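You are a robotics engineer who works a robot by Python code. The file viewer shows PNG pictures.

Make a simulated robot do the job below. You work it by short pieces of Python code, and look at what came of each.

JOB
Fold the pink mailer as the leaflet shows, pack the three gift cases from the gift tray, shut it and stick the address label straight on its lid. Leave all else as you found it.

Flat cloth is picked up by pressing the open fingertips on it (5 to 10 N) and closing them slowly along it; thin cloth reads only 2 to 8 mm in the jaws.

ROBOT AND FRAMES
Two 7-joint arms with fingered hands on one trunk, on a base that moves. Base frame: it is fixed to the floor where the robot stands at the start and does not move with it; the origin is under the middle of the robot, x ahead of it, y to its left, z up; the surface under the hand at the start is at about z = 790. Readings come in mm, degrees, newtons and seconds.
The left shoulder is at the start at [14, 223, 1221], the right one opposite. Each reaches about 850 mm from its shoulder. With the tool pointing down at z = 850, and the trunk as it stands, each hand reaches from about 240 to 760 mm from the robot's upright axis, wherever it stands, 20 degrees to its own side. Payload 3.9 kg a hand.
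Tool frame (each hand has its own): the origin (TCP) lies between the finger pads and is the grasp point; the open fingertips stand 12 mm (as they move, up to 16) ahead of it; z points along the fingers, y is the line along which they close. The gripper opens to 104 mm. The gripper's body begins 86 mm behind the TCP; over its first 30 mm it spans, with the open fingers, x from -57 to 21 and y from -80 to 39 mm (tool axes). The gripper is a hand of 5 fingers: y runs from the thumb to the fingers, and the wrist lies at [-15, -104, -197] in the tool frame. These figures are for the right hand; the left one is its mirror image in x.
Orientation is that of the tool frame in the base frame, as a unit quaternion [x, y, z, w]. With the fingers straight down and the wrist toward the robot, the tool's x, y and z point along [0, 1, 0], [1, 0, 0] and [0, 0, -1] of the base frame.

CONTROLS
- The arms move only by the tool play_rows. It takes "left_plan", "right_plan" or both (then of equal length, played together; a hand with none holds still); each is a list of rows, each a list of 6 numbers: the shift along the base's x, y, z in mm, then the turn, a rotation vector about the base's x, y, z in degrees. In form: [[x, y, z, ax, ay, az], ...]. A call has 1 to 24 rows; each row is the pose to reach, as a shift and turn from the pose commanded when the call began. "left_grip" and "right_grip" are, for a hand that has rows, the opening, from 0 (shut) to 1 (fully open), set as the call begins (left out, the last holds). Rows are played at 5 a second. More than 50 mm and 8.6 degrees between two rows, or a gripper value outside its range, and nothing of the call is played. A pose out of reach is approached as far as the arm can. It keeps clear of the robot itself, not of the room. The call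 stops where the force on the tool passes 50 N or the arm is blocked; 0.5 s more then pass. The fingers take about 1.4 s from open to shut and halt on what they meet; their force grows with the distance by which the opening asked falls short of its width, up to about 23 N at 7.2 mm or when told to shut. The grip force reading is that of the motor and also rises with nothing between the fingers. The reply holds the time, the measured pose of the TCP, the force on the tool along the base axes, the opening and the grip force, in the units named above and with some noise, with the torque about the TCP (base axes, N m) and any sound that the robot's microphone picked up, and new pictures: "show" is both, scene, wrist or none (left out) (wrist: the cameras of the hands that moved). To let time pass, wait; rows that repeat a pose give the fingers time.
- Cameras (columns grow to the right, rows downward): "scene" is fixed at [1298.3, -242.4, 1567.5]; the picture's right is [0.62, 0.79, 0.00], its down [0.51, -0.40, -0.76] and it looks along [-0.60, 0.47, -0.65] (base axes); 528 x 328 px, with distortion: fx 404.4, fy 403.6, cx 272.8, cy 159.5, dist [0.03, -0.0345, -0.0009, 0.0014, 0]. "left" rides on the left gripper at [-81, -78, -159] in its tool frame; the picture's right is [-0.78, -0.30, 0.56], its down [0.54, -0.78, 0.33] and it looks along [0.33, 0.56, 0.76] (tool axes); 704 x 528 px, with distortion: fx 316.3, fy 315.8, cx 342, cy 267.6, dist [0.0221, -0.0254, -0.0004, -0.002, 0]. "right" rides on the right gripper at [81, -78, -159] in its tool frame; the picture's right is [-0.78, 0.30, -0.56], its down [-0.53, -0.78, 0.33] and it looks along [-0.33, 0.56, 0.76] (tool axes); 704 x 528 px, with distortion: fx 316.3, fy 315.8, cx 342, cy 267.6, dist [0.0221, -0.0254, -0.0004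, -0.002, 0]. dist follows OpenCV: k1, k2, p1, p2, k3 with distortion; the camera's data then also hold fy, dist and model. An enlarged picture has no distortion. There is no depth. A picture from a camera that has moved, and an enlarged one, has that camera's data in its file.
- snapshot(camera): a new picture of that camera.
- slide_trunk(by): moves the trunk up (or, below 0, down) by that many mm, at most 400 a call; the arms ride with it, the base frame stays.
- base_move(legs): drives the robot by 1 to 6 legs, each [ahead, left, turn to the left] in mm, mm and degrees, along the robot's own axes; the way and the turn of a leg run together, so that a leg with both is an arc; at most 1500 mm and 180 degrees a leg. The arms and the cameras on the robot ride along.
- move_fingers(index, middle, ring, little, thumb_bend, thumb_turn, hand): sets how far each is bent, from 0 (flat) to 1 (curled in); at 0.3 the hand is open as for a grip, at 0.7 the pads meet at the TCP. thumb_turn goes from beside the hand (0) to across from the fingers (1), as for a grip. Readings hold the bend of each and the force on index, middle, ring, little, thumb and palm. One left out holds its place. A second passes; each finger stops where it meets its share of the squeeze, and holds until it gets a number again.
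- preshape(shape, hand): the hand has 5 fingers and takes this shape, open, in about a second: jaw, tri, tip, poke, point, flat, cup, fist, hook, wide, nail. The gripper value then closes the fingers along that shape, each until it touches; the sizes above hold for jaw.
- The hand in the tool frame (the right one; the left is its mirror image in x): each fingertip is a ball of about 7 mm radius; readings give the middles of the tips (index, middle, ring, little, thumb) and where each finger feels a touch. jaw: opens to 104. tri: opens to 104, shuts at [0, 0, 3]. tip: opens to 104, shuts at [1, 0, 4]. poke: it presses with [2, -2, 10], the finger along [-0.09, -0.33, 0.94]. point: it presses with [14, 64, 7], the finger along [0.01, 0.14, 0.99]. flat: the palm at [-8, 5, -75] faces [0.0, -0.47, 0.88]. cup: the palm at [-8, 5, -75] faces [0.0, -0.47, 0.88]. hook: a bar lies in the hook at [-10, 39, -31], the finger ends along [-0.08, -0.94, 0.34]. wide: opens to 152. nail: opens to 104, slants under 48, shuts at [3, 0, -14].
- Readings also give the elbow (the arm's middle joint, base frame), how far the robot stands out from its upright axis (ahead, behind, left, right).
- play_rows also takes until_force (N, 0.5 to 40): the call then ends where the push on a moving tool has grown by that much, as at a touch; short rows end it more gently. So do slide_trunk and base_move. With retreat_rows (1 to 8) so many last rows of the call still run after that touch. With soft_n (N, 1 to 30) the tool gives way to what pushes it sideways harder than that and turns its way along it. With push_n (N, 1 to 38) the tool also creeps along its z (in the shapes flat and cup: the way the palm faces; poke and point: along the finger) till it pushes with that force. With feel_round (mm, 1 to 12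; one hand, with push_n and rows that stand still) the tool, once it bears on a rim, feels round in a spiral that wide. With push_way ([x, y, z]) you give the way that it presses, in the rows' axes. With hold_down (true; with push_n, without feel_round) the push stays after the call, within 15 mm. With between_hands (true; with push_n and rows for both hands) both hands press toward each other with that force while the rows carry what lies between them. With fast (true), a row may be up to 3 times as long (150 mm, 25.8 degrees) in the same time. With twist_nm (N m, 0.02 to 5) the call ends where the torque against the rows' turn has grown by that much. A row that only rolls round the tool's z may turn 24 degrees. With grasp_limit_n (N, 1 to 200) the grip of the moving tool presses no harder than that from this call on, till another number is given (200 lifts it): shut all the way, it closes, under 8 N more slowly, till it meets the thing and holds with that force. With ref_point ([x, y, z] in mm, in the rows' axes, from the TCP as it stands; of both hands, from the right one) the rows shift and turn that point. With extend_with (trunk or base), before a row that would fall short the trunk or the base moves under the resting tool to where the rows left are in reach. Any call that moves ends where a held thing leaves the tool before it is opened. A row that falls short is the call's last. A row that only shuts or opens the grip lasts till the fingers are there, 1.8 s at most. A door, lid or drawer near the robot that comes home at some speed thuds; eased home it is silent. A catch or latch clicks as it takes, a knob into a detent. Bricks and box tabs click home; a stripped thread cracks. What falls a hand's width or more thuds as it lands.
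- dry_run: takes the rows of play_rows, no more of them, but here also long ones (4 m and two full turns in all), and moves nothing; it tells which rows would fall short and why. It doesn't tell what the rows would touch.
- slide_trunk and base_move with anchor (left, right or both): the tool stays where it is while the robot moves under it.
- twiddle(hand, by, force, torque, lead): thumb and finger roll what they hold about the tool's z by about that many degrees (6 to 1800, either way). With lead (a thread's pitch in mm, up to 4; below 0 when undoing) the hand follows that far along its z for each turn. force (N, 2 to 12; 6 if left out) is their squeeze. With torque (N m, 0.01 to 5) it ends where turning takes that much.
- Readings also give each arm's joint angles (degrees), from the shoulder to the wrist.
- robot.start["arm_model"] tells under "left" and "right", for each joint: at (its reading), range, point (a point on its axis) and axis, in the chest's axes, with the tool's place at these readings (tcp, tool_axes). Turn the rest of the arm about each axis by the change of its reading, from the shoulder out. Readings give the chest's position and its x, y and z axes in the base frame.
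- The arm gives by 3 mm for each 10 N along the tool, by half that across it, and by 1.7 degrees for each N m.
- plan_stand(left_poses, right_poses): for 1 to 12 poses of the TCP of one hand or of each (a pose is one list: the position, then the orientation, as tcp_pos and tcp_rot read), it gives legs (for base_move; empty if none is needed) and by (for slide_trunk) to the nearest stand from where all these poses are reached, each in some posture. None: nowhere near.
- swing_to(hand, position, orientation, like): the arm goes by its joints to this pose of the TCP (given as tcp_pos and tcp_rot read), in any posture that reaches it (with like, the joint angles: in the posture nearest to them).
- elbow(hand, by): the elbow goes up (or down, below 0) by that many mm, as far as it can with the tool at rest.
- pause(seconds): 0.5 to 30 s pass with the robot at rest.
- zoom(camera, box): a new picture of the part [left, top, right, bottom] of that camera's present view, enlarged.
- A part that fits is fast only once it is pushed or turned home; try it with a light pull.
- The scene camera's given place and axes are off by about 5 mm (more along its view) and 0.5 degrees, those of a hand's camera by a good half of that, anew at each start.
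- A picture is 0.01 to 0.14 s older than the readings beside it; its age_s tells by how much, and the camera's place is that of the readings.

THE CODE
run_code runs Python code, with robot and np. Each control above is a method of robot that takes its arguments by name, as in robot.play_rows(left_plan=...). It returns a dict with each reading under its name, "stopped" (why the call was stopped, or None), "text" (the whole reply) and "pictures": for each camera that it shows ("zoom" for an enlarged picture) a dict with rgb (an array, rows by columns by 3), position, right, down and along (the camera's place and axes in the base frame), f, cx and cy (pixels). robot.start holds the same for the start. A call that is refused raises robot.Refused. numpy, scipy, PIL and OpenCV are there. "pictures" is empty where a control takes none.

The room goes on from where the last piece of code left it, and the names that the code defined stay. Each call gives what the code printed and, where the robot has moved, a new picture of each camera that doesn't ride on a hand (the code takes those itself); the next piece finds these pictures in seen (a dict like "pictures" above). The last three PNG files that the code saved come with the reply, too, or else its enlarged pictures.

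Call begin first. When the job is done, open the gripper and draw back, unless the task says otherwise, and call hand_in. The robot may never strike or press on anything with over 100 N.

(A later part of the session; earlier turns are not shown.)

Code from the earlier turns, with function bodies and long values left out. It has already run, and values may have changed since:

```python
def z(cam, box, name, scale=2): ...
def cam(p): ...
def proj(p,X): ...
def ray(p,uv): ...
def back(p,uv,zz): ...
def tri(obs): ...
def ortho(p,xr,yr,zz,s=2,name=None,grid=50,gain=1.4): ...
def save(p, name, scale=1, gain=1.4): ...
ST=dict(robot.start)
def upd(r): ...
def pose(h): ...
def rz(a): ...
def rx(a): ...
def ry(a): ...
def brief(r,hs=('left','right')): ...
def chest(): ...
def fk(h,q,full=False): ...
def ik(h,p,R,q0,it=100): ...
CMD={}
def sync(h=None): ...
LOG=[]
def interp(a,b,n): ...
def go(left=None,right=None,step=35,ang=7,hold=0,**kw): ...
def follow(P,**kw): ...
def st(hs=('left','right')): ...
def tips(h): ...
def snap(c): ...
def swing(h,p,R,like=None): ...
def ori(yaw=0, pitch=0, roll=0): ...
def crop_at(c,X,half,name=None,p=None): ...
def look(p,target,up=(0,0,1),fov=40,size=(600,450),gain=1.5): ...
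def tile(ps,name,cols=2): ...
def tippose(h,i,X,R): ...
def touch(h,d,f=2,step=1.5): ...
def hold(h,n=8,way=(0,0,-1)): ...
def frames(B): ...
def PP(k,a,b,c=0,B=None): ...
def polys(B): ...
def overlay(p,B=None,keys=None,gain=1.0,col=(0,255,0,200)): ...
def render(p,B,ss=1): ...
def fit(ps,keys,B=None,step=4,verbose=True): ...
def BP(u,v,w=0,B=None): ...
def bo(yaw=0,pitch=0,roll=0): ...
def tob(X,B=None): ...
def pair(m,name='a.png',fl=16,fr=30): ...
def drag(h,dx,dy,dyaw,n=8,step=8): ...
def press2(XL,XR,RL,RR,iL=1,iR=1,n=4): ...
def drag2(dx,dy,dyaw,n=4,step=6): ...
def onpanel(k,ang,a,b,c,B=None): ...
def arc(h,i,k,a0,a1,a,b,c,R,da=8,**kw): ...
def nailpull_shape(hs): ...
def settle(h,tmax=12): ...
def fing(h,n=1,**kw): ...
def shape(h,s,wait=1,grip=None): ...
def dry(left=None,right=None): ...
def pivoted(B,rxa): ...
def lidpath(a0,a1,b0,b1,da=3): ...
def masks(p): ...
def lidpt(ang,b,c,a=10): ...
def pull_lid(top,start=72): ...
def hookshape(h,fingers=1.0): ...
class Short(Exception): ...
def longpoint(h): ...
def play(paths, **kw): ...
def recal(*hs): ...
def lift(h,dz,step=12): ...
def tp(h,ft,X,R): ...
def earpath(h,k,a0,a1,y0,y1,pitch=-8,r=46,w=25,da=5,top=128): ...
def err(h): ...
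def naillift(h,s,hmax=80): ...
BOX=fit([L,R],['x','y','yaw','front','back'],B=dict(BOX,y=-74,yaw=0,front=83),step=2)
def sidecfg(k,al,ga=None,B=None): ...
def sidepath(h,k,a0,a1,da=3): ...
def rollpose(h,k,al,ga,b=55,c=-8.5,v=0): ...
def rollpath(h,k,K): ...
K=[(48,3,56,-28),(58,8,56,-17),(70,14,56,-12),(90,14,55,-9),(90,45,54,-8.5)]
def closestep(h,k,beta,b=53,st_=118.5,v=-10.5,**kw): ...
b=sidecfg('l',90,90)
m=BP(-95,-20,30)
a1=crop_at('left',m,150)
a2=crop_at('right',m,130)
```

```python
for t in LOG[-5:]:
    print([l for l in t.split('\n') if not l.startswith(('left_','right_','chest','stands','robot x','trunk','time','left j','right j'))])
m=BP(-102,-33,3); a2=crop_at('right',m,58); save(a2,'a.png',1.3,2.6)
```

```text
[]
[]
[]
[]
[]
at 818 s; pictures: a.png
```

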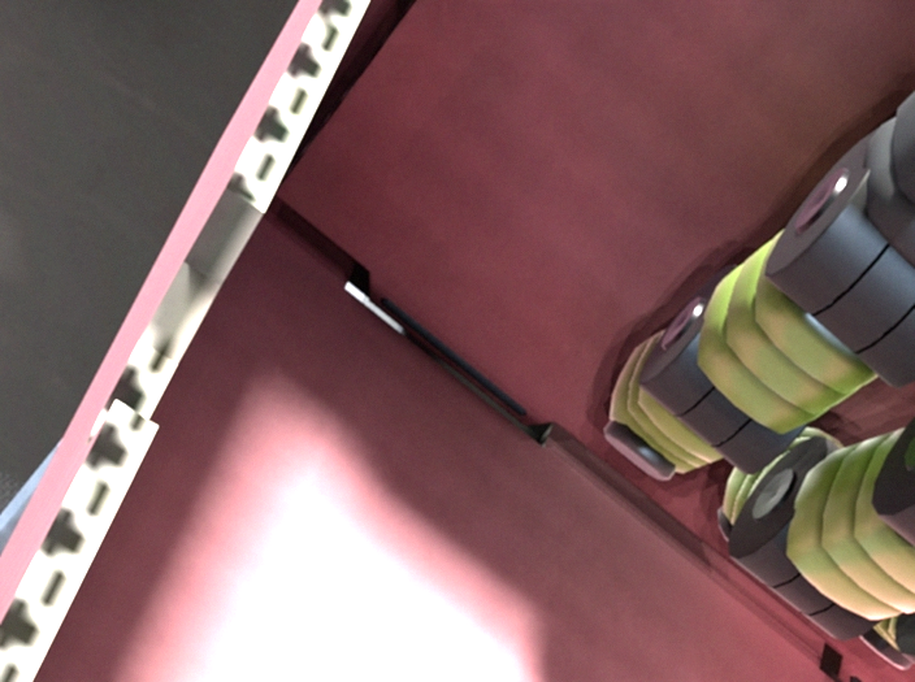

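```python
r=play({'left':[CMD['left']]*5},left_grip=0.0,grasp_limit_n=200); print(ST['left_opening'],ST['left_finger forces'],ST['left_contact_force'])
p,R_=CMD['left']
r=play({'left':[(p+[0,0,-1],R_),(p+[0,0,-2],R_)]+[(p+[0,0,-3],R_)]*3}); print(ST['left_opening'],ST['left_finger forces'],ST['left_contact_force'])
a1=crop_at('right',m,58)
r=play({'left':[(p,R_)]*4},left_grip=0.2); print(ST['left_opening'],ST['left_finger forces'],ST['left_contact_force'],tob(tips('left'))[[1,4]].ravel())
r=play({'left':[(p+[4,0,0],R_)]*4},left_grip=0.3); print(ST['left_opening'],ST['left_finger forces'],ST['left_contact_force'],tob(tips('left'))[[1,4]].ravel())
a2=crop_at('right',m,58)
tile([overlay(a1,keys=['x'],gain=2.6),overlay(a2,keys=['x'],gain=2.6)],'a.png')
```

```text
8.4 [11.8, 5.3, 0.9, 1.9, 20.5, 0.0] [-0.8, -0.6, 2.6]
8.4 [12.3, 5.7, 0.9, 2.0, 21.3, 0.0] [-0.2, 0.1, 5.0]
21.8 [0.0, 0.2, 0.5, 0.0, 0.0, 0.1] [0.7, -0.3, 1.1] [ -87.8   -0.8   19.  -124.2  -10.8   20. ]
30.6 [0.4, 0.5, 0.1, 0.0, 0.1, 0.1] [0.0, 0.2, 0.0] [ -79.8    1.5   20.7 -126.7   -9.8   21.5]
at 823 s; pictures: scene, a.png
```

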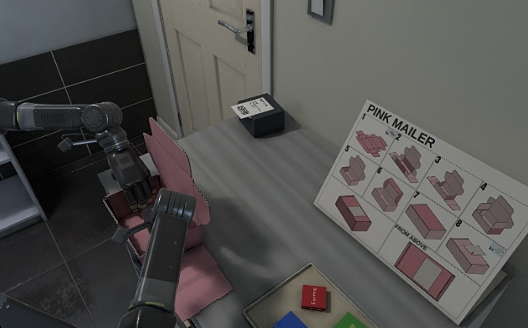

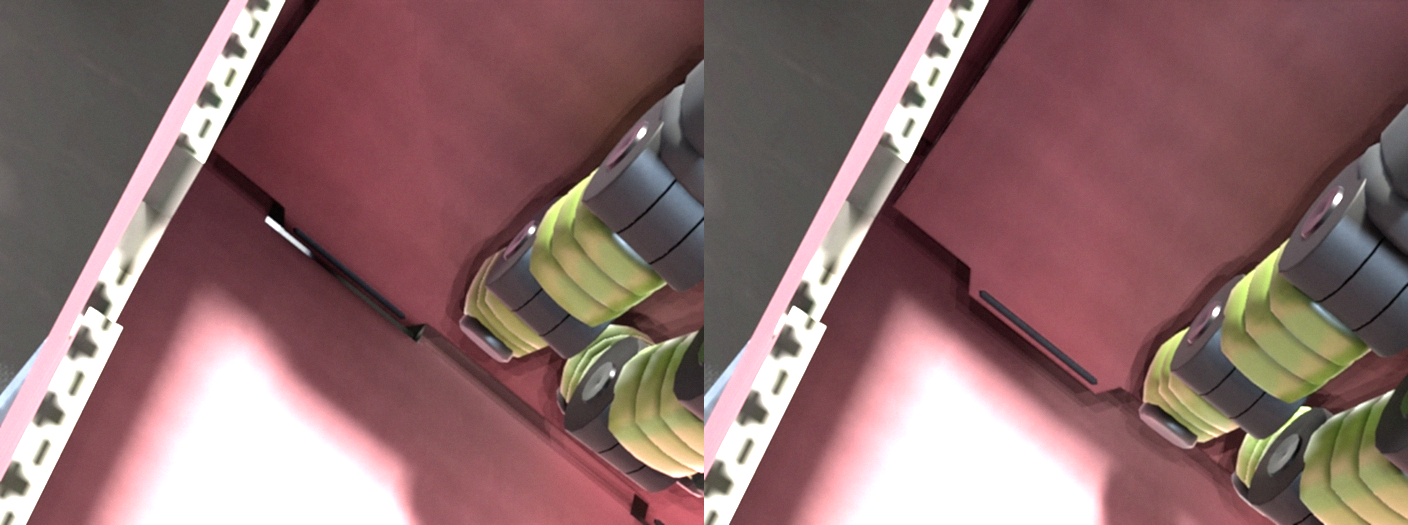

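```python
r=play({'left':[(p,R_)]*6},left_grip=0.03,grasp_limit_n=10); print(ST['left_opening'],ST['left_finger forces'])
b=sidecfg('l',90,90); m=BP(-105,-62,68)
a1=crop_at('left',m,58); a2=crop_at('right',m,58)
tile([overlay(a1,b,gain=1.5,col=(0,255,0,110)),overlay(a2,b,gain=1.5,col=(0,255,0,110))],'a.png')
```

```text
16.6 [1.2, 0.0, 0.1, 0.1, 4.8, 0.0]
at 825 s; pictures: scene, a.png
```

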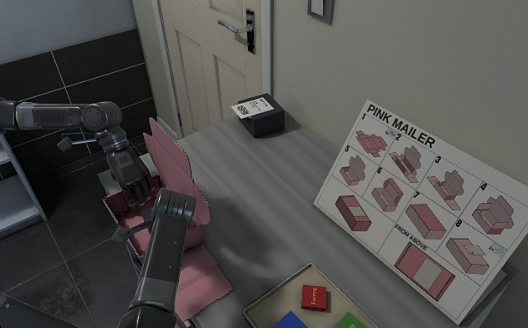

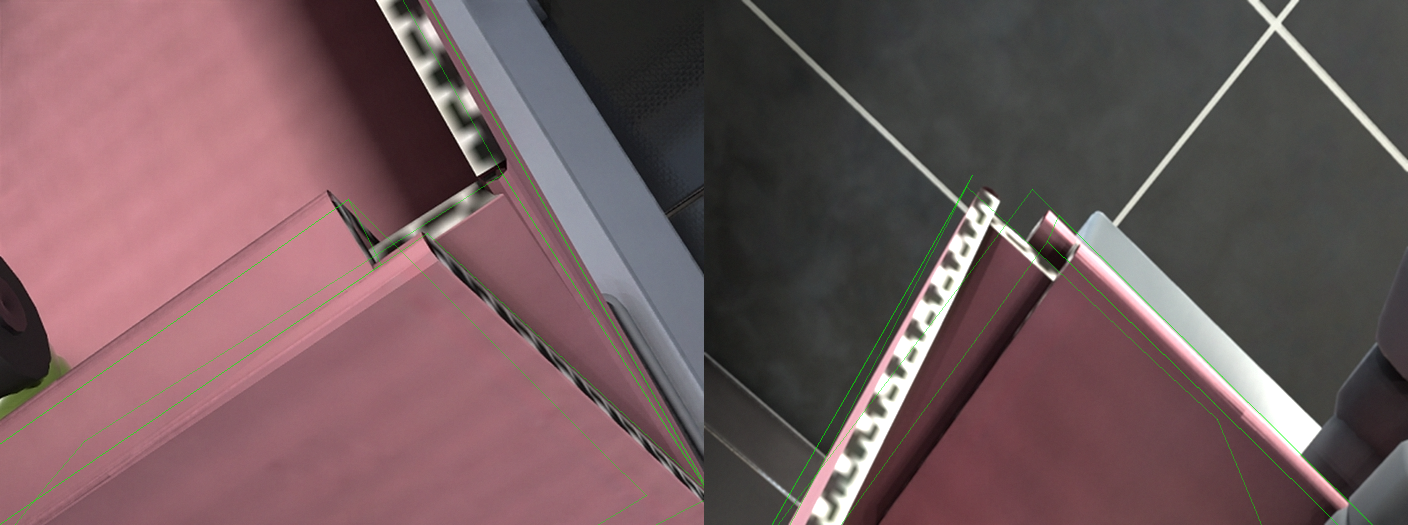

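```python
r=play({'left':[(p,R_)]*5},left_grip=0.0,grasp_limit_n=14); print(ST['left_opening'],ST['left_finger forces'],tob(pose('left')[0]))
for dz in (2,4,6,8,10):
    r=play({'left':[(p+[0,0,-dz+1],R_)]+[(p+[0,0,-dz],R_)]*3}); print(dz,r['stopped'],ST['left_opening'],ST['left_finger forces'],ST['left_contact_force'],tob(tips('left'))[[1,4]].ravel())
    if ST['left_contact_force'][2]>26 or 'click' in r['text']: break
m=BP(-102,-33,3); a1=crop_at('right',m,58); a2=crop_at('right',BP(-105,-62,68),58)
tile([overlay(a1,keys=['x'],gain=2.6),overlay(a2,keys=['x'],gain=1.5)],'a.png')
```

```text
13.3 [3.6, 1.1, 0.8, 0.0, 9.8, 0.0] [-108.7   -9.4   22. ]
2 None 12.2 [4.4, 1.7, 0.6, 0.1, 10.9, 0.1] [-4.2, 0.2, 1.2] [ -94.7    1.5   19.5 -114.5   -9.3   19.8]
4 None 12.2 [4.8, 1.8, 0.7, 0.0, 11.5, 0.0] [-3.9, -0.5, 4.5] [ -94.7    1.4   19.  -114.5   -9.4   19.3]
6 None 12.3 [5.2, 1.9, 0.6, 0.0, 12.2, 0.1] [-5.3, -0.3, 7.4] [ -94.3    0.9   17.2 -114.1   -9.9   17.4]
8 None 12.1 [4.9, 2.1, 0.7, 0.0, 12.1, 0.1] [-3.7, -0.4, 10.4] [ -95.4   -1.    19.5 -115.1  -10.3   19. ]
10 None 12.1 [4.6, 2.1, 0.6, 0.0, 12.5, 0.0] [-5.5, 0.9, 10.3] [ -95.2   -0.2   15.4 -114.9   -9.8   16.2]
at 831 s; pictures: scene, a.png
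```

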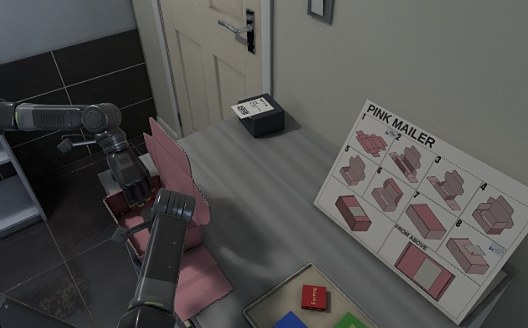

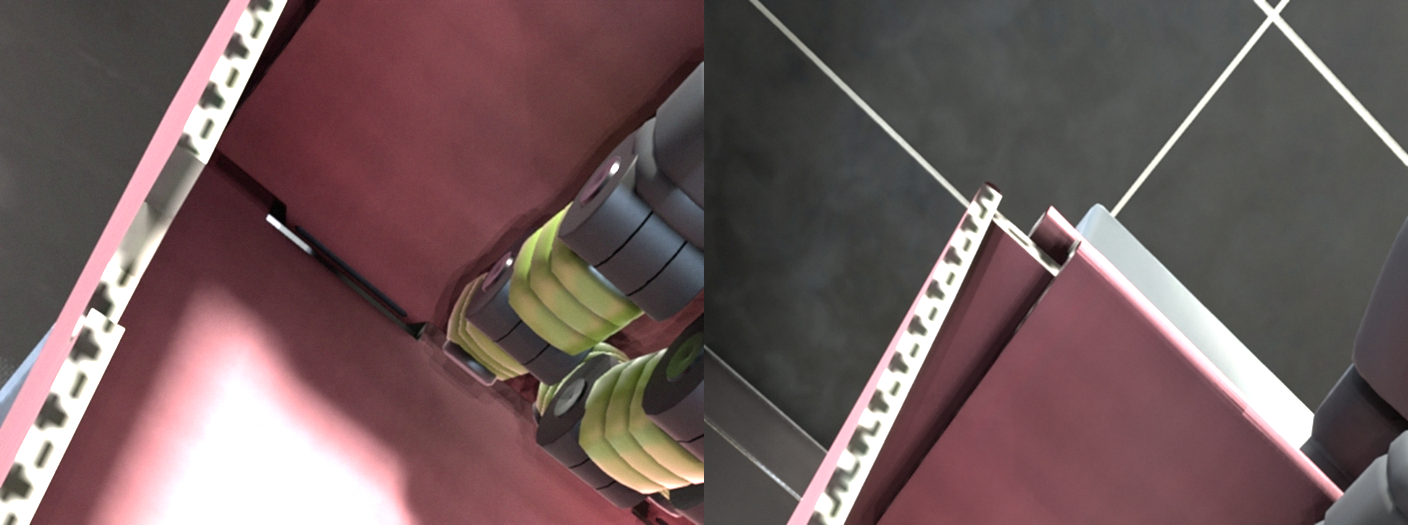

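```python
r=play({'left':[(p+[0,0,-6],R_)]*2+[(p+[2,0,-4.5],R_)]*4},left_grip=0.0,grasp_limit_n=200); print(ST['left_opening'],ST['left_finger forces'],ST['left_contact_force'])
lift('right',105,step=15)
go(right=(BP(70,-60,135),bo(60,0)))
print(ST['left_contact_force'])
p,R_=CMD['left']; go(left=(p+[0,60,0.5],R_),step=6,hold=2); print(ST['left_opening'],ST['left_finger forces'],ST['left_contact_force'])
shape('right','point'); print(ST['right_fingertips'])
R=snap('right'); L=snap('left'); BOX=fit([L,R],['x','y','yaw','front','back'],B=sidecfg('l',90,90,dict(BOX,y=BOX['y']+60)),step=2)
tile([overlay(L,gain=1.3),overlay(R,gain=1.3)],'a.png')
```

```text
10.9 [7.9, 4.2, 1.5, 0.1, 19.3, 0.0] [-5.9, 1.4, 2.6]
[0.4, -0.2, 2.3]
10.4 [10.3, 5.1, 1.6, 0.0, 16.7, 0.0] [0.1, -0.2, -0.4]
[[14.1, 63.2, -1.3], [-8.5, -7.3, -57.1], [-24.7, -9.9, -62.7], [-37.0, -10.0, -66.8], [18.3, 31.0, -27.3]]
{'x': 619.0, 'y': -2.5, 'yaw': 3.8, 'front': 84.5, 'back': 83.4} 9112
at 845 s; pictures: scene, a.png
```

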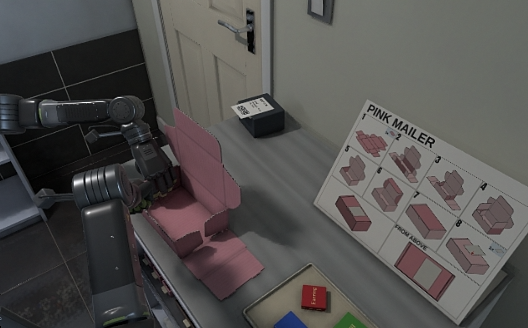

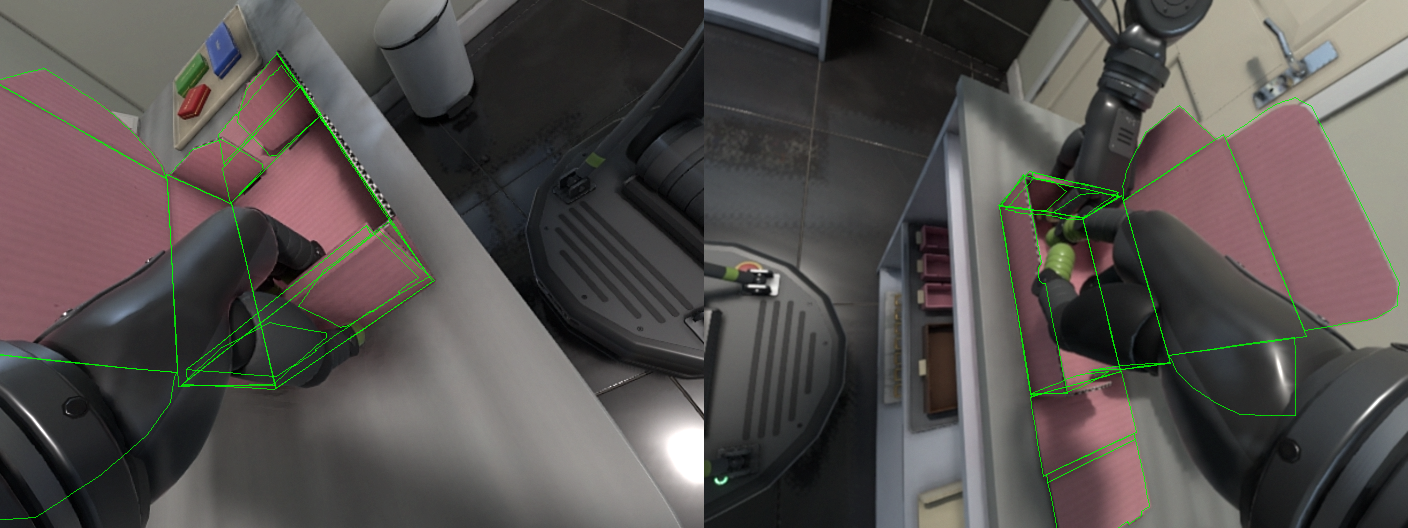

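```python
r=play({'left':[CMD['left']]*5},left_grip=0.0,grasp_limit_n=9); print(ST['left_opening'],ST['left_finger forces'],tob(tips('left'))[[0,1,4]].ravel())
RR=bo(25,0)
FP=np.array([14,63,-1.])
W=[tp('right',FP,BP(-60,-70,130),bo(35,0)),tp('right',FP,BP(-103.5,-55,100),RR),tp('right',FP,BP(-103.5,-50,86),RR)]
dry(right=W)
for w in W: go(right=w,step=20,hold=1)
recal('right'); go(right=tippose('right',0,BP(-103.5,-50,86),RR),hold=2)
print(tob(tips('right')[0]))
r=touch('right',[0,0,-14],2,0.8); print(r['stopped'] is not None,tob(tips('right')[0]),ST['right_finger forces'])
m=BP(-105,-55,72); a1=crop_at('left',m,80); a2=crop_at('right',m,80)
tile([overlay(a1,keys=['x'],gain=1.5),overlay(a2,keys=['x'],gain=1.5)],'a.png')
```

```text
11.6 [3.6, 1.3, 0.8, 0.0, 6.0, 0.0] [ -95.7  -18.2   15.8  -94.6   -0.8   17.8 -117.2  -11.    17.6]
every row is in reach
right fingertips at the last pose, as now bent (base frame): [[518.0, -59.0, 877.0], [573.0, -109.0, 934.0], [587.0, -105.0, 939.0], [598.0, -99.0, 943.0], [530.0, -89.0, 903.0]]
[-101.5  -49.4   88.7]
True [-101.6  -50.4   78.4] [1.2, 0.1, 0.0, 0.0, 0.0, 0.0]
at 855 s; pictures: scene, a.png
```

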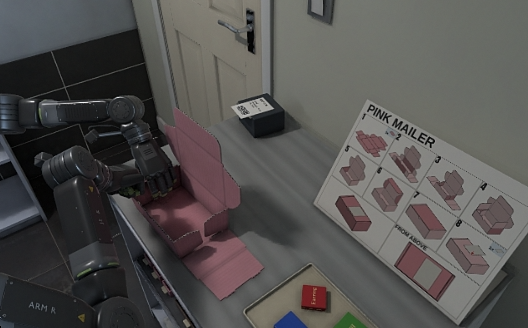

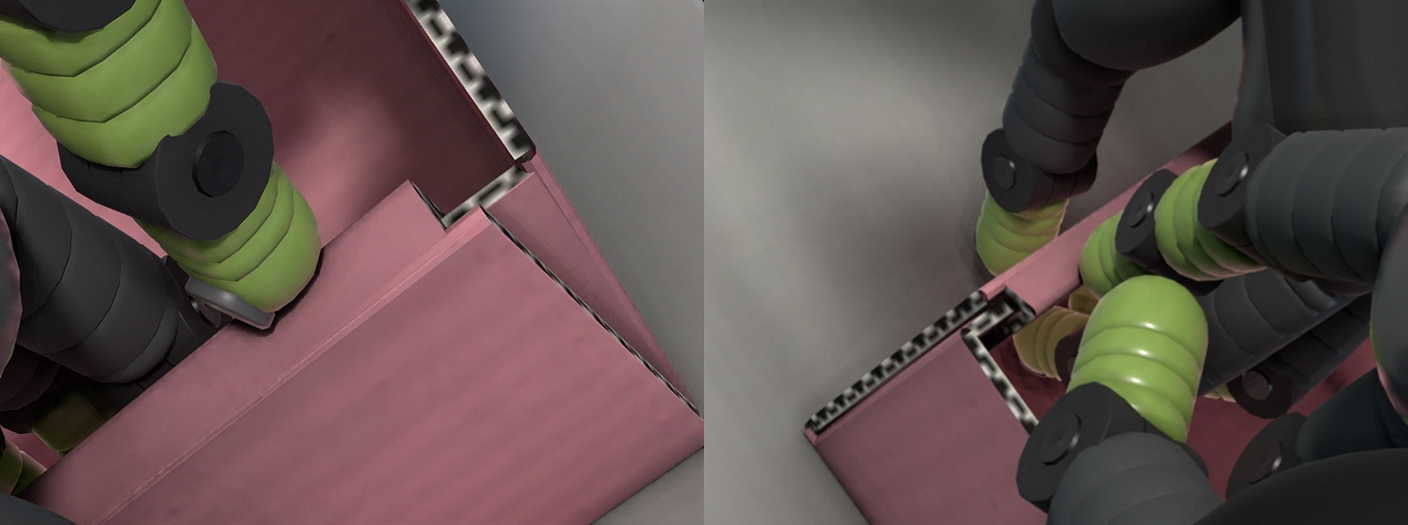

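```python
p,R_=CMD['right']; p=p+[-1.5,0,0]
for dz in (1,2.5,4,5.5,7,8.5):
    r=play({'right':[(p+[0,0,-dz],R_)]*3}); print(dz,tob(tips('right')[0]),ST['right_finger forces'][0],ST['right_contact_force'],ST['left_opening'],ST['left_contact_force'])
    if ST['right_contact_force'][2]>16 or 'click' in r['text']: break
m=BP(-105,-55,72); a1=crop_at('left',m,80); a2=crop_at('right',m,80)
tile([overlay(a1,keys=['x'],gain=1.5),overlay(a2,keys=['x'],gain=1.5)],'a.png')
```

```text
1 [-101.1  -49.4   77.7] 3.2 [1.3, -0.5, 2.9] 10.4 [-0.1, 0.2, 0.1]
2.5 [-102.3  -49.3   78.3] 4.2 [0.6, -0.7, 3.8] 10.4 [-0.7, 1.7, -0.5]
4 [-103.6  -48.5   77.3] 7.1 [1.4, -1.3, 7.2] 10.4 [-0.9, 1.8, -1.1]
5.5 [-102.2  -48.1   78.1] 8.7 [2.4, -2.0, 8.1] 8.5 [-1.0, 0.7, -0.1]
7 [-103.1  -48.7   77.8] 10.5 [1.8, -4.2, 11.0] 9.4 [-1.7, 1.6, 0.4]
8.5 [-104.4  -49.    75.5] 11.8 [2.8, -3.6, 12.2] 9.8 [-3.1, 1.9, 0.2]
at 860 s; pictures: scene, a.png
```

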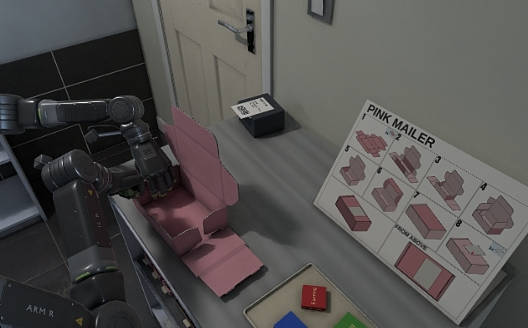

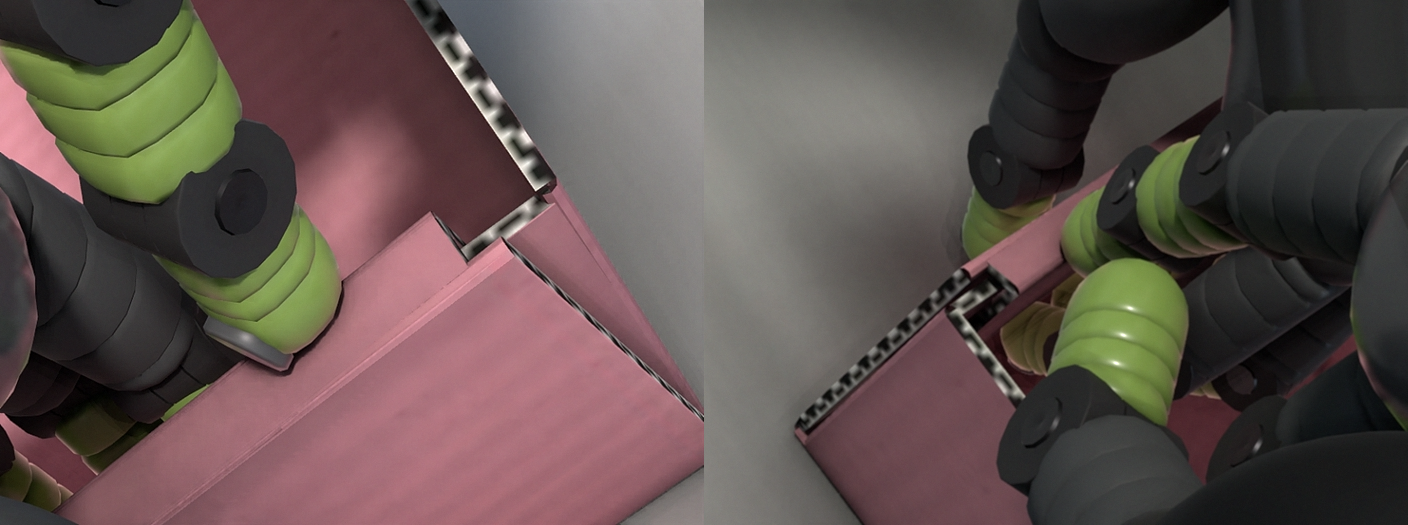

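```python
for dz in (10,12,14,16):
    r=play({'right':[(p+[0,0,-dz],R_)]*3}); print(dz,tob(tips('right')[0]),ST['right_finger forces'][0],ST['right_contact_force'],ST['left_opening'],ST['left_contact_force'])
    if ST['right_contact_force'][2]>19 or 'click' in r['text']: break
S=crop_at('scene',BP(-20,0,40),60); save(S,'b.png',1.5)
pl_,Rl_=CMD['left']
r=play({'left':[(pl_,Rl_)]*5},left_grip=0.2); print(ST['left_opening'],ST['left_finger forces'],tob(tips('left'))[[0,1,4]].ravel())
r=play({'left':[(pl_+[3,0,0],Rl_)]*5},left_grip=0.3); print(ST['left_opening'],ST['left_finger forces'],tob(tips('left'))[[0,1,4]].ravel())
m=BP(-105,-55,72); a1=crop_at('left',m,80); a2=crop_at('right',m,80)
tile([overlay(a1,keys=['x'],gain=1.5),overlay(a2,keys=['x'],gain=1.5)],'a.png')
```

```text
10 [-104.8  -49.6   76.7] 13.0 [1.5, -1.7, 12.4] 9.8 [-2.3, 1.6, 0.0]
12 [-105.8  -48.1   75.5] 14.5 [2.6, -3.5, 14.0] 8.2 [-2.3, 1.7, -0.4]
14 [-104.6  -48.6   77. ] 15.8 [1.8, -3.2, 15.7] 8.1 [-2.6, 2.1, 0.9]
  >> heard: click, click
16 [-105.7  -49.    75.2] 18.5 [1.6, -3.0, 18.6] 7.7 [-1.7, 2.5, 0.4]
19.9 [0.1, 0.0, 0.2, 0.0, 0.0, 0.1] [ -92.   -18.7   15.2  -90.5   -1.2   14.  -128.2   -9.8   16.1]
28.7 [0.0, 0.0, 0.1, 0.0, 0.1, 0.0] [ -85.3  -20.4   16.3  -83.2   -3.8   15.3 -130.7  -11.6   17.1]
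at 867 s; pictures: scene, b.png, a.png
```

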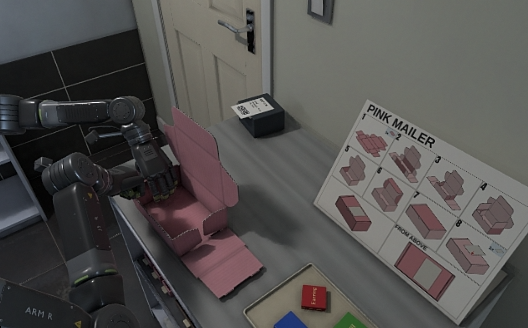

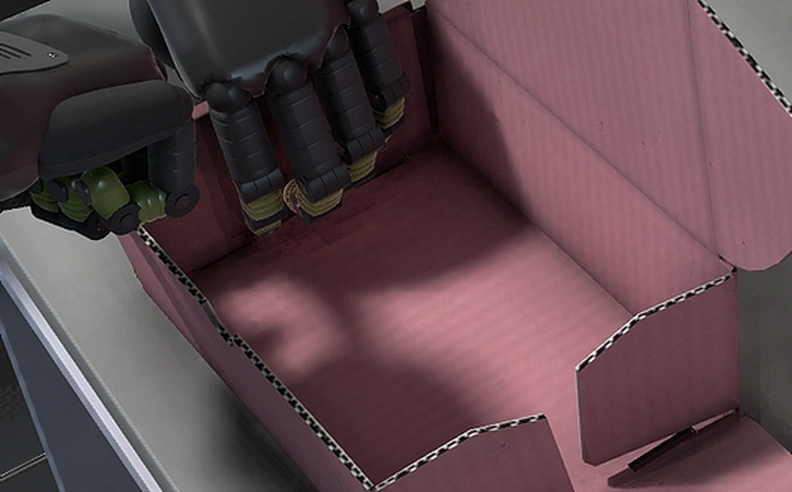

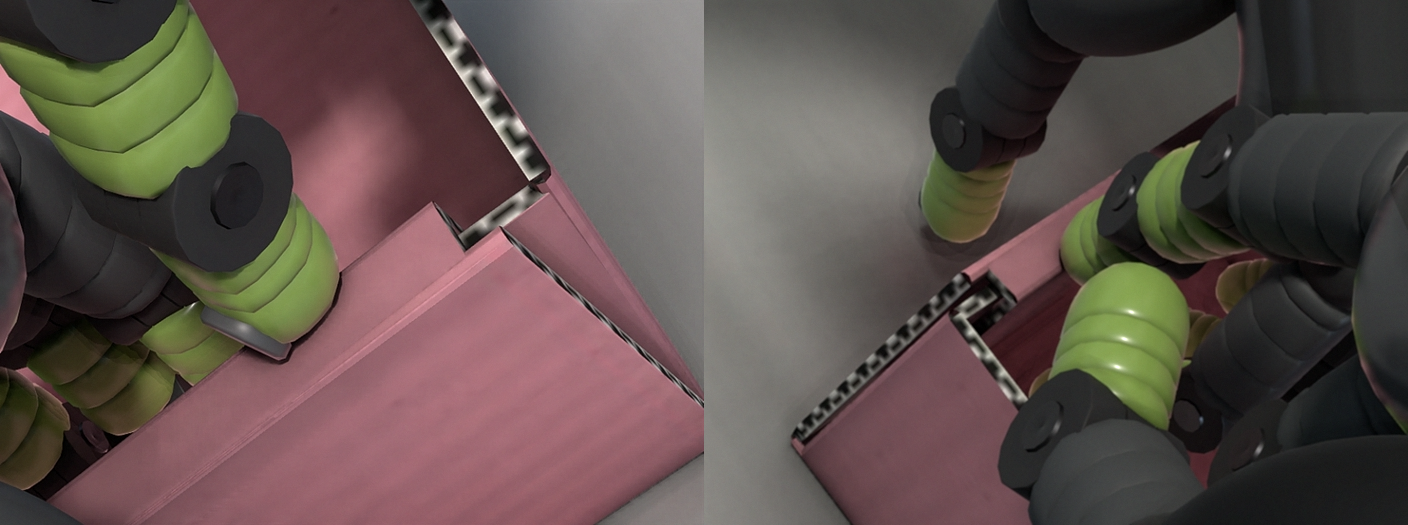

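```python
go(right=(p+[0,0,12],R_),step=6)
go(right=tp('right',FP,BP(-40,-90,135),bo(35,0)),step=25)
go(right=(BP(150,-60,150),bo(55,0)))
r=play({'left':[(pl_,Rl_)]*4},left_grip=0.4,grasp_limit_n=200)
go(left=(pl_+[0,0,90],Rl_),step=15)
go(left=(BP(-190,-40,150),bo(-65,0)),hold=2)
R=snap('right'); L=snap('left'); BOX=fit([L,R],['x','y','yaw','front','back','lid'],step=2)
tile([overlay(L,gain=1.3),overlay(R,gain=1.3)],'a.png')
save(crop_at('right',BP(-100,0,30),70),'b.png',1,2)
```

```text
{'x': 618.7, 'y': -4.1, 'yaw': 3.3, 'front': 85.8, 'back': 82.8, 'lid': 8.1} 4669
at 877 s; pictures: scene, a.png, b.png
```

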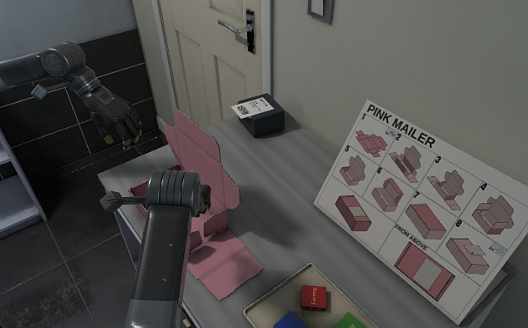

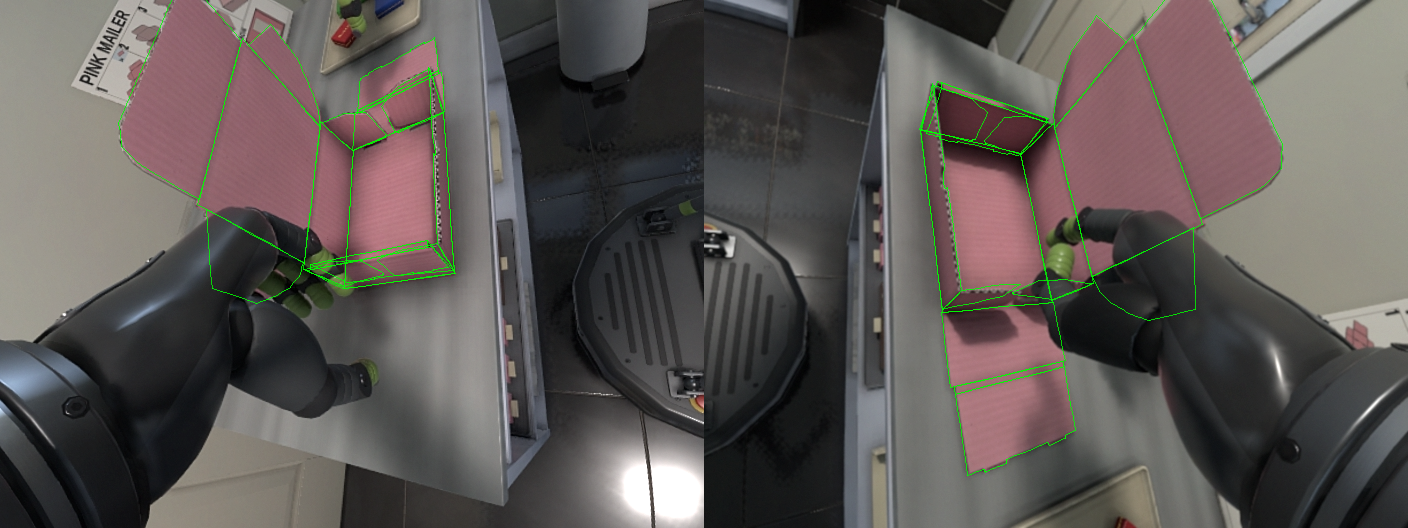

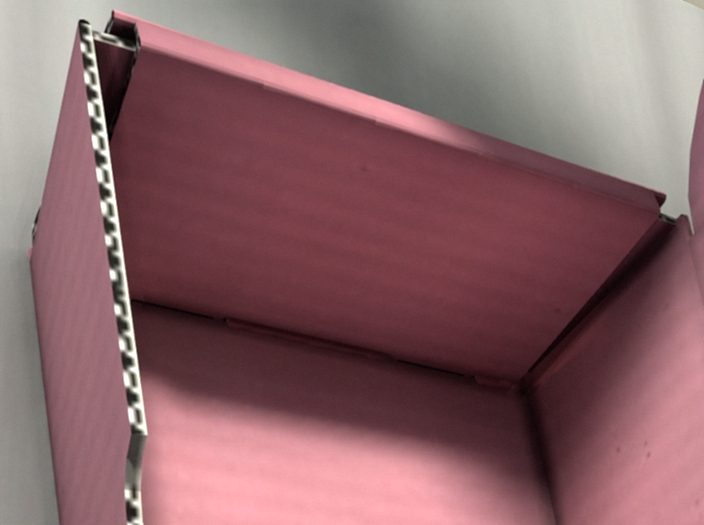

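```python
upd(robot.play_rows(left_plan=[[0]*6]*4,left_grip=0.85)); settle('left')
hookshape('right'); recal()
RL=ori(-87,0)
go(left=(BP(-24,-25,110),RL),right=(BP(280,-50,120),ori(80,10)))
p0=BP(-22,-32,17); go(left=(p0,RL),step=15,hold=1); print(tob(tips('left')))
tgt=np.array([p0[0],-72-52+1,p0[2]]); go(left=(tgt,RL),step=4,hold=2); print(ST['left_finger forces'])
go(left=(tgt+[-3,42,6],RL),step=8,hold=1)
R=snap('right'); L=snap('left'); BOX=fit([L,R],['x','y','yaw','front','back'],B=dict(BOX,y=-72,yaw=0,front=83),step=2)
tile([overlay(L,gain=1.3),overlay(R,gain=1.3)],'a.png')
```

```text
[[4.9, -6.8, -57.7], [-9.3, -4.4, -47.8], [-24.3, -7.1, -54.9], [-36.4, -8.6, -61.6], [1.0, -29.7, -15.1]]
[[ 31.7 -38.   12.7]
 [ 32.4 -21.7  11.7]
 [ 33.1  -4.1  15.3]
 [ 33.   10.9  31.8]
 [-71.4 -32.5  13.5]]
[0.2, 0.0, 0.1, 0.1, 0.1, 0.1]
{'x': 617.6, 'y': -65.8, 'yaw': 0.3, 'front': 84.6, 'back': 82.0} 11327
at 901 s; pictures: scene, a.png
```

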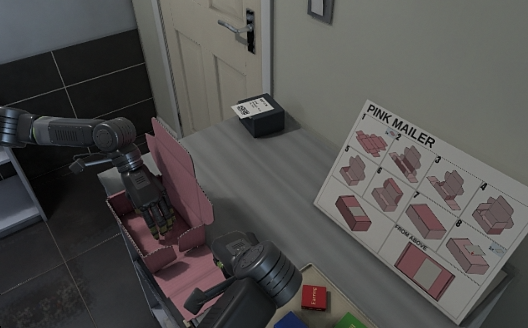

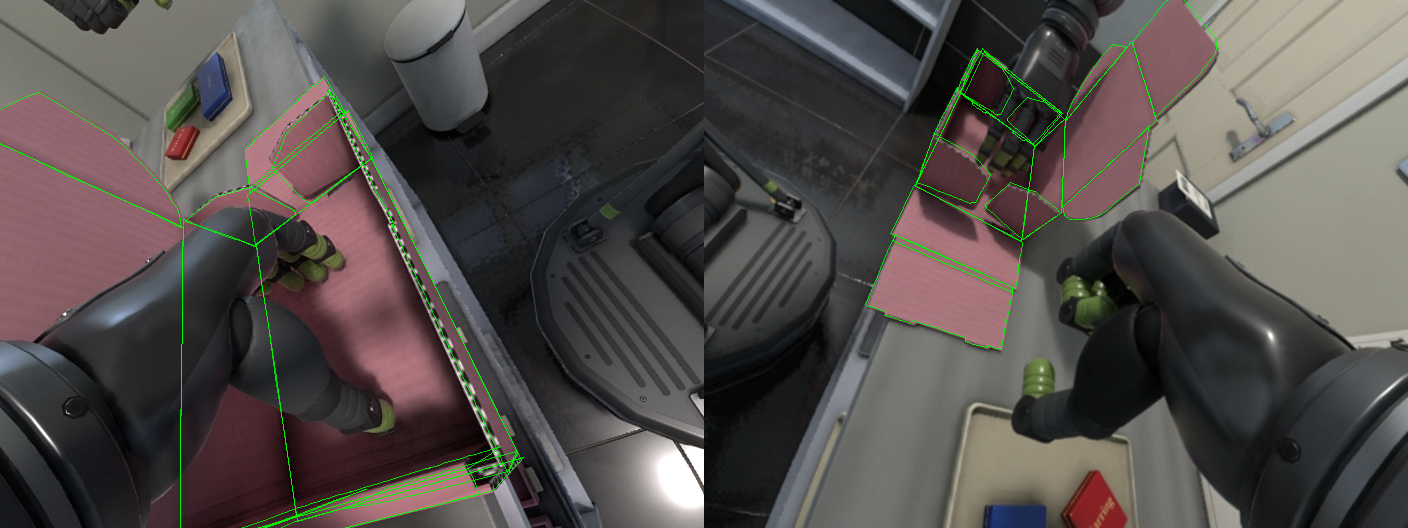

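```python
go(left=(tgt+[0,5,0],RL),step=8); go(left=(tgt+[0,-7,0],RL),step=3,hold=2); go(left=(tgt+[-6,36,6],RL),step=8,hold=1)
R=snap('right'); L=snap('left'); BOX=fit([L,R],['x','y','yaw','front','back'],B=dict(BOX,y=-72),step=2)
recal('left')
go(left=(BP(-27,-8,22),bo(-88,0)),step=10)
r=touch('left',[0,0,-18],3); r=hold('left',16); st('left')
RR=bo(78,24)
W=[tippose('right',4,BP(285,-75,60),RR),tippose('right',4,BP(280,-63,-14),RR),tippose('right',4,BP(243,-54,-14),RR)]
dry(right=W)
go(right=W[0],hold=1); recal('right'); go(right=W[1],step=15,hold=1); print(tips('right')[4],ST['right_finger forces'])
go(right=W[2],step=8,hold=2); print(tips('right')[4],ST['right_finger forces'])
R=snap('right'); overlay(R,gain=1.4).save('a.png')
```

```text
{'x': 617.0, 'y': -72.5, 'yaw': -0.2, 'front': 86.8, 'back': 81.9} 13006
left: p=[590.3 -79.9 804.7] ypr=[-88.2   1.1   0.8] F=[-2.3 -1.2 16.9] op=87.0 ff=[0.0, 12.6, 0.0, 0.0, 4.4, 0.1] q=[ 33  30 -54 101  66 -65 -40] elb=[ 253 -266  980]
every row is in reach
right fingertips at the last pose, as now bent (base frame): [[856.0, -132.0, 828.0], [853.0, -117.0, 818.0], [862.0, -102.0, 825.0], [868.0, -92.0, 831.0], [861.0, -129.0, 779.0]]
[ 898.6 -138.   779.3] [0.0, 0.0, 0.1, 0.1, 0.0, 0.0]
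[ 863.2 -127.8  778.5] [0.0, 0.0, 0.1, 0.0, 0.0, 0.0]
at 920 s; pictures: scene, a.png
```

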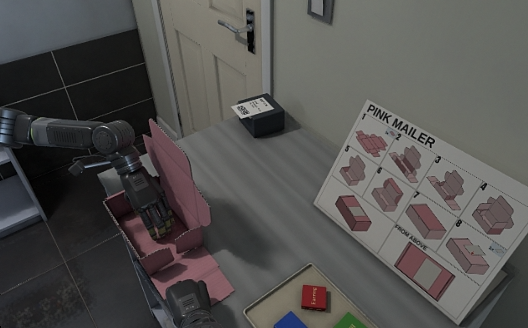

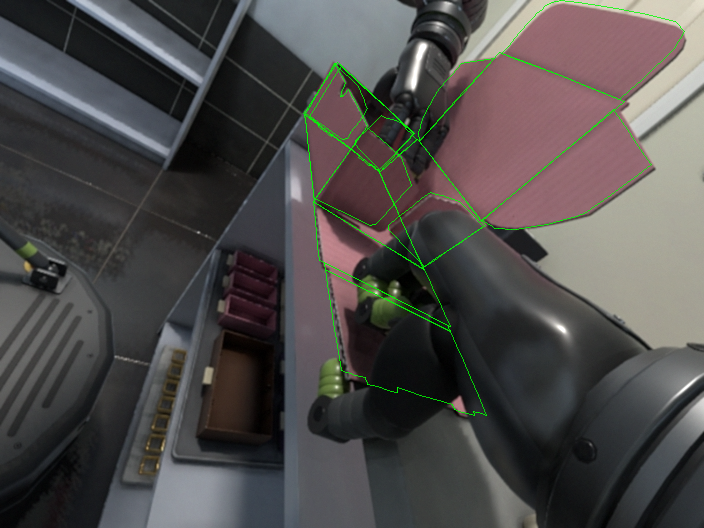

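```python
recal('right'); go(right=tippose('right',4,BP(242,-53.5,-14),RR),step=4,hold=1)
prev=-1.5
for a in (6,28,60,90):
    P=sidepath('right','r',prev,a,da=2.5); r=follow({'right':P+P[-1:]}); prev=a
    print(a,tob(tips('right')[4]),ST['right_finger forces'],ST['right_contact_force'])
RR=P[-1][1]
P=[tippose('right',4,PP('ir',-10,54.5,-10,sidecfg('r',90,g)),RR) for g in (16,18,20,22,22)]
r=follow({'right':P}); print(tob(tips('right')[4]),ST['right_finger forces'])
R=snap('right'); L=snap('left'); b=sidecfg('r',90,22); tile([overlay(L,b,gain=1.3),overlay(R,b,gain=1.3)],'a.png')
P=sidepath('right','r',90,40,da=4); r=follow({'right':P})
go(right=(BP(280,-20,150),bo(85,0)),step=20)
shape('right','jaw',grip=0.55); print(ST['right_fingertips'])
```

```text
6 [240.5 -54.6  10.2] [0.0, 0.0, 0.0, 0.0, 0.5, 0.1] [0.1, -0.6, 0.1]
28 [218.9  -9.3  71. ] [0.0, 0.0, 0.0, 0.0, 0.9, 0.1] [0.2, 0.0, -1.8]
60 [155.7  -9.5 121.4] [0.0, 0.1, 0.0, 0.0, 0.8, 0.1] [2.0, -0.5, -0.2]
90 [ 88.6  -9.3 130.3] [0.0, 0.1, 0.0, 0.0, 1.8, 0.0] [2.0, 0.0, 0.3]
[ 72.9  -9.5 123.2] [0.1, 0.1, 0.0, 0.1, 1.9, 0.1]
[[6.3, 34.4, 3.7], [-10.9, 35.6, 3.2], [-28.4, 36.1, 0.5], [-43.0, 37.0, -12.1], [0.1, -36.3, 3.7]]
at 943 s; pictures: scene, a.png
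```

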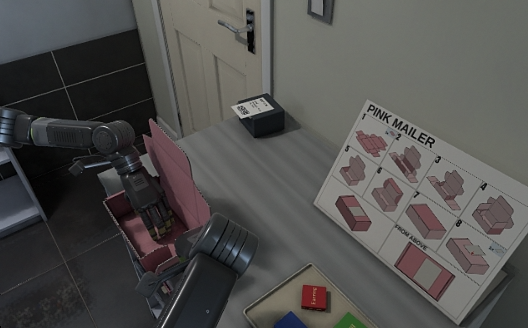

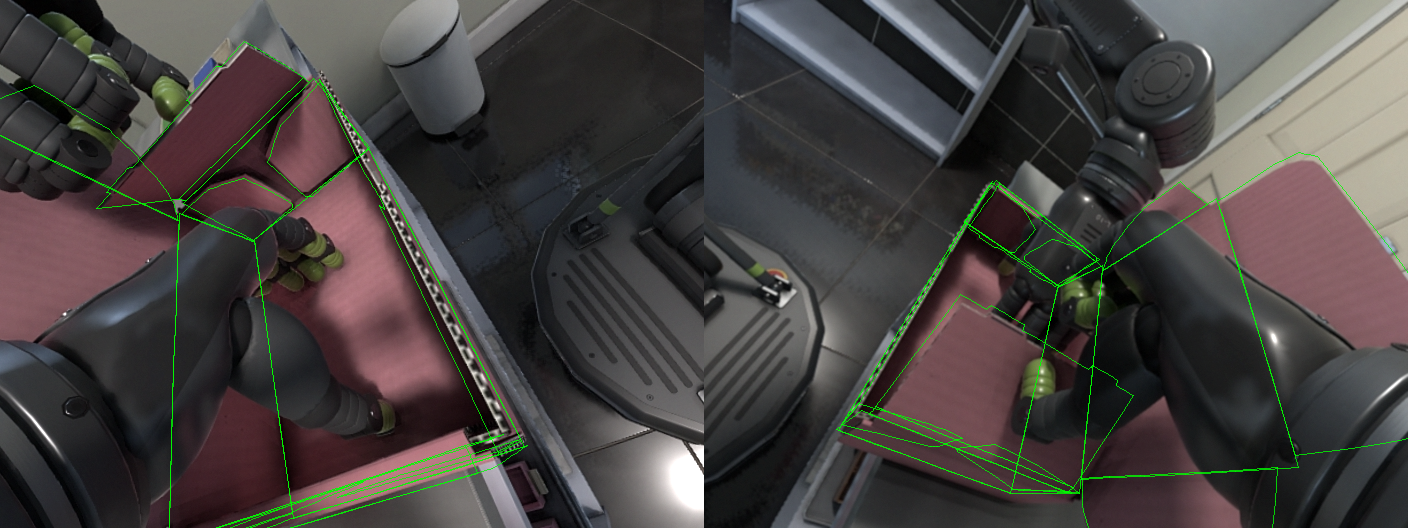

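```python
lift('left',14,step=6)
upd(robot.play_rows(left_plan=[[0]*6]*4,left_grip=0.42)); settle('left')
go(left=(BP(-50,-8,22),bo(-88,0)),step=8)
r=touch('left',[0,0,-18],3); r=hold('left',15); st('left'); print(tob(tips('left'))[[1,4]])
recal('right')
R=snap('right'); L=snap('left'); BOX=fit([L,R],['x','y','yaw','sr','front','back'],B=sidecfg('r',55,3),step=2)
go(right=(rollpose('right','r',*K[0])[0]+[15,0,30],bo(90,0)))
go(right=rollpose('right','r',*K[0]),step=12)
for i in range(len(K)-1):
    P=rollpath('right','r',K[i:i+2]); r=follow({'right':P+P[-1:]}); print(K[i+1],tob(tips('right')[1]),ST['right_finger forces'],ST['right_contact_force'])
R=snap('right'); L=snap('left'); b=sidecfg('r',90,45); tile([overlay(L,b,gain=1.3),overlay(R,b,gain=1.3)],'a.png')
```

```text
STOP stopped in row 4 (left hand): the held thing left the tool; the commanded pose is now the measured one
left: p=[567.  -80.7 804.5] ypr=[-88.2   0.    0. ] F=[-2.8 -1.9 15.2] op=43.9 ff=[7.7, 1.6, 0.0, 0.1, 6.2, 0.1] q=[ 33  33 -53 101  68 -66 -42] elb=[ 238 -271  987]
[[-22.4   3.2   9.6]
 [-80.9  -9.7  10.1]]
{'x': 613.2, 'y': -74.5, 'yaw': -0.7, 'sr': 55.7, 'front': 91.2, 'back': 81.6} 11258
(58, 8, 56, -17) [180.4  -0.4 116.2] [0.0, 0.3, 0.0, 0.0, 0.0, 0.0] [0.7, 1.1, -0.1]
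(70, 14, 56, -12) [138.8  -0.  131.1] [0.1, 0.4, 0.0, 0.1, 0.0, 0.0] [1.0, 0.1, 0.2]
(90, 14, 55, -9) [ 90.6   0.8 131.3] [0.1, 1.0, 0.1, 0.1, 0.0, 0.1] [0.5, 0.2, 0.9]
(90, 45, 54, -8.5) [52.5  1.  84. ] [1.0, 0.4, 0.1, 0.0, 0.1, 0.0] [0.0, -1.4, 0.9]
at 966 s; pictures: scene, a.png
```

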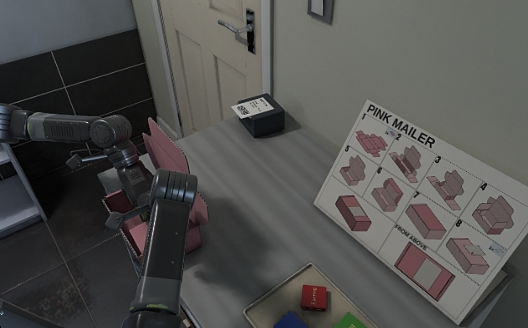

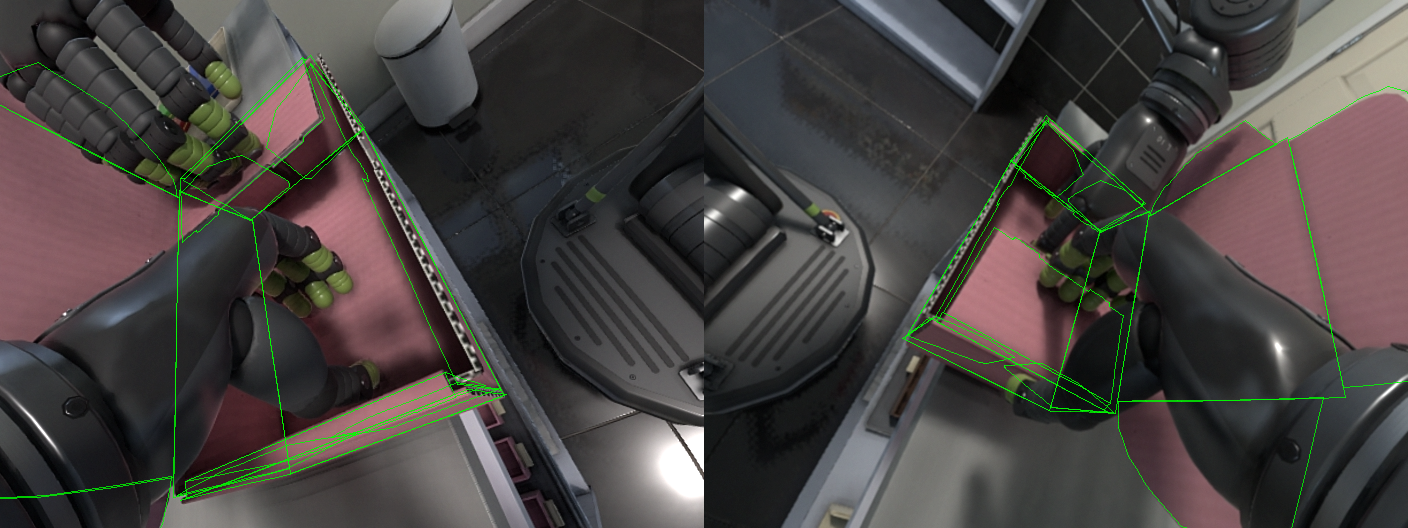

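```python
BOX.update(front=84)
print(err('right'))
for g0,g1 in((45,50),(50,55),(55,62)):
    P=rollpath('right','r',[(90,g0,54,-8.5),(90,g1,54,-8.5)]); r=follow({'right':P+P[-1:]*2}); print(g1,tob(tips('right'))[[1,4]].ravel(),ST['right_finger forces'],ST['right_contact_force'])
for be in (132,141,150,158,166,173,180): closestep('right','r',be,b=52,st_=117.5)
r=play({'right':[CMD['right']]*5},right_grip=0.0,grasp_limit_n=200); print(ST['right_opening'],ST['right_finger forces'],ST['right_contact_force'])
b=sidecfg('r',90,90); m=BP(95,-20,30)
a1=crop_at('left',m,130); a2=crop_at('right',m,150)
tile([overlay(a1,b,gain=1.9,col=(0,255,0,110)),overlay(a2,b,gain=1.5,col=(0,255,0,110))],'a.png')
```

```text
dp=[ 1.5 -0.2  1.1] dr=[-0.3  0.  -0.1] ft=[7.1, 37.1, 3.8]
50 [ 50.8   0.1  76.  123.4 -11.2  75.5] [0.1, 1.5, 0.0, 0.0, 0.1, 0.0] [0.5, -0.6, 2.6]
55 [ 51.8  -0.6  66.6 124.3 -11.9  66. ] [0.0, 1.2, 0.0, 0.1, 0.0, 0.0] [0.5, 0.8, 1.1]
62 [ 54.1  -0.3  51.7 126.6 -11.6  52. ] [0.0, 2.3, 0.1, 0.0, 0.0, 0.0] [-0.7, -0.2, 2.8]
132 0.43 None [ 60.1   0.4  44.2 116.5  -9.9  45.4] [0.9, 0.7, 0.5, 0.1, 1.4, 0.0] [-0.3, 0.6, 1.8]
141 0.38 None [ 64.2   0.7  38.6 118.4 -10.5  39.7] [1.3, 0.6, 0.0, 0.0, 0.1, 0.0] [-1.1, -0.1, 1.0]
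150 0.33 None [ 70.1  -0.7  32.5 117.4 -12.2  33.2] [1.3, 0.0, 0.3, 0.0, 0.9, 0.0] [-0.8, 0.6, 1.5]
158 0.27 None [ 75.5  -0.4  30.  116.8 -12.   30.3] [0.8, 0.0, 0.3, 0.1, 0.6, 0.1] [-0.2, -0.2, 2.1]
166 0.21 None [ 83.2   1.8  26.4 117.7  -9.8  27.4] [2.7, 0.9, 0.5, 0.0, 3.0, 0.0] [0.7, 0.7, 3.0]
173 0.15 None [ 85.1   0.4  23.8 115.8 -10.1  25.7] [8.3, 3.8, 1.8, 0.0, 10.9, 0.1] [-1.9, 1.7, 6.9]
180 0.09 None [ 90.    0.6  24.9 116.3 -10.4  26.7] [10.8, 5.5, 2.8, 0.1, 16.7, 0.0] [-1.5, -1.5, 8.4]
15.5 [8.7, 3.5, 1.5, 0.1, 15.8, 0.0] [2.4, 0.2, 6.9]
at 983 s; pictures: scene, a.png
```

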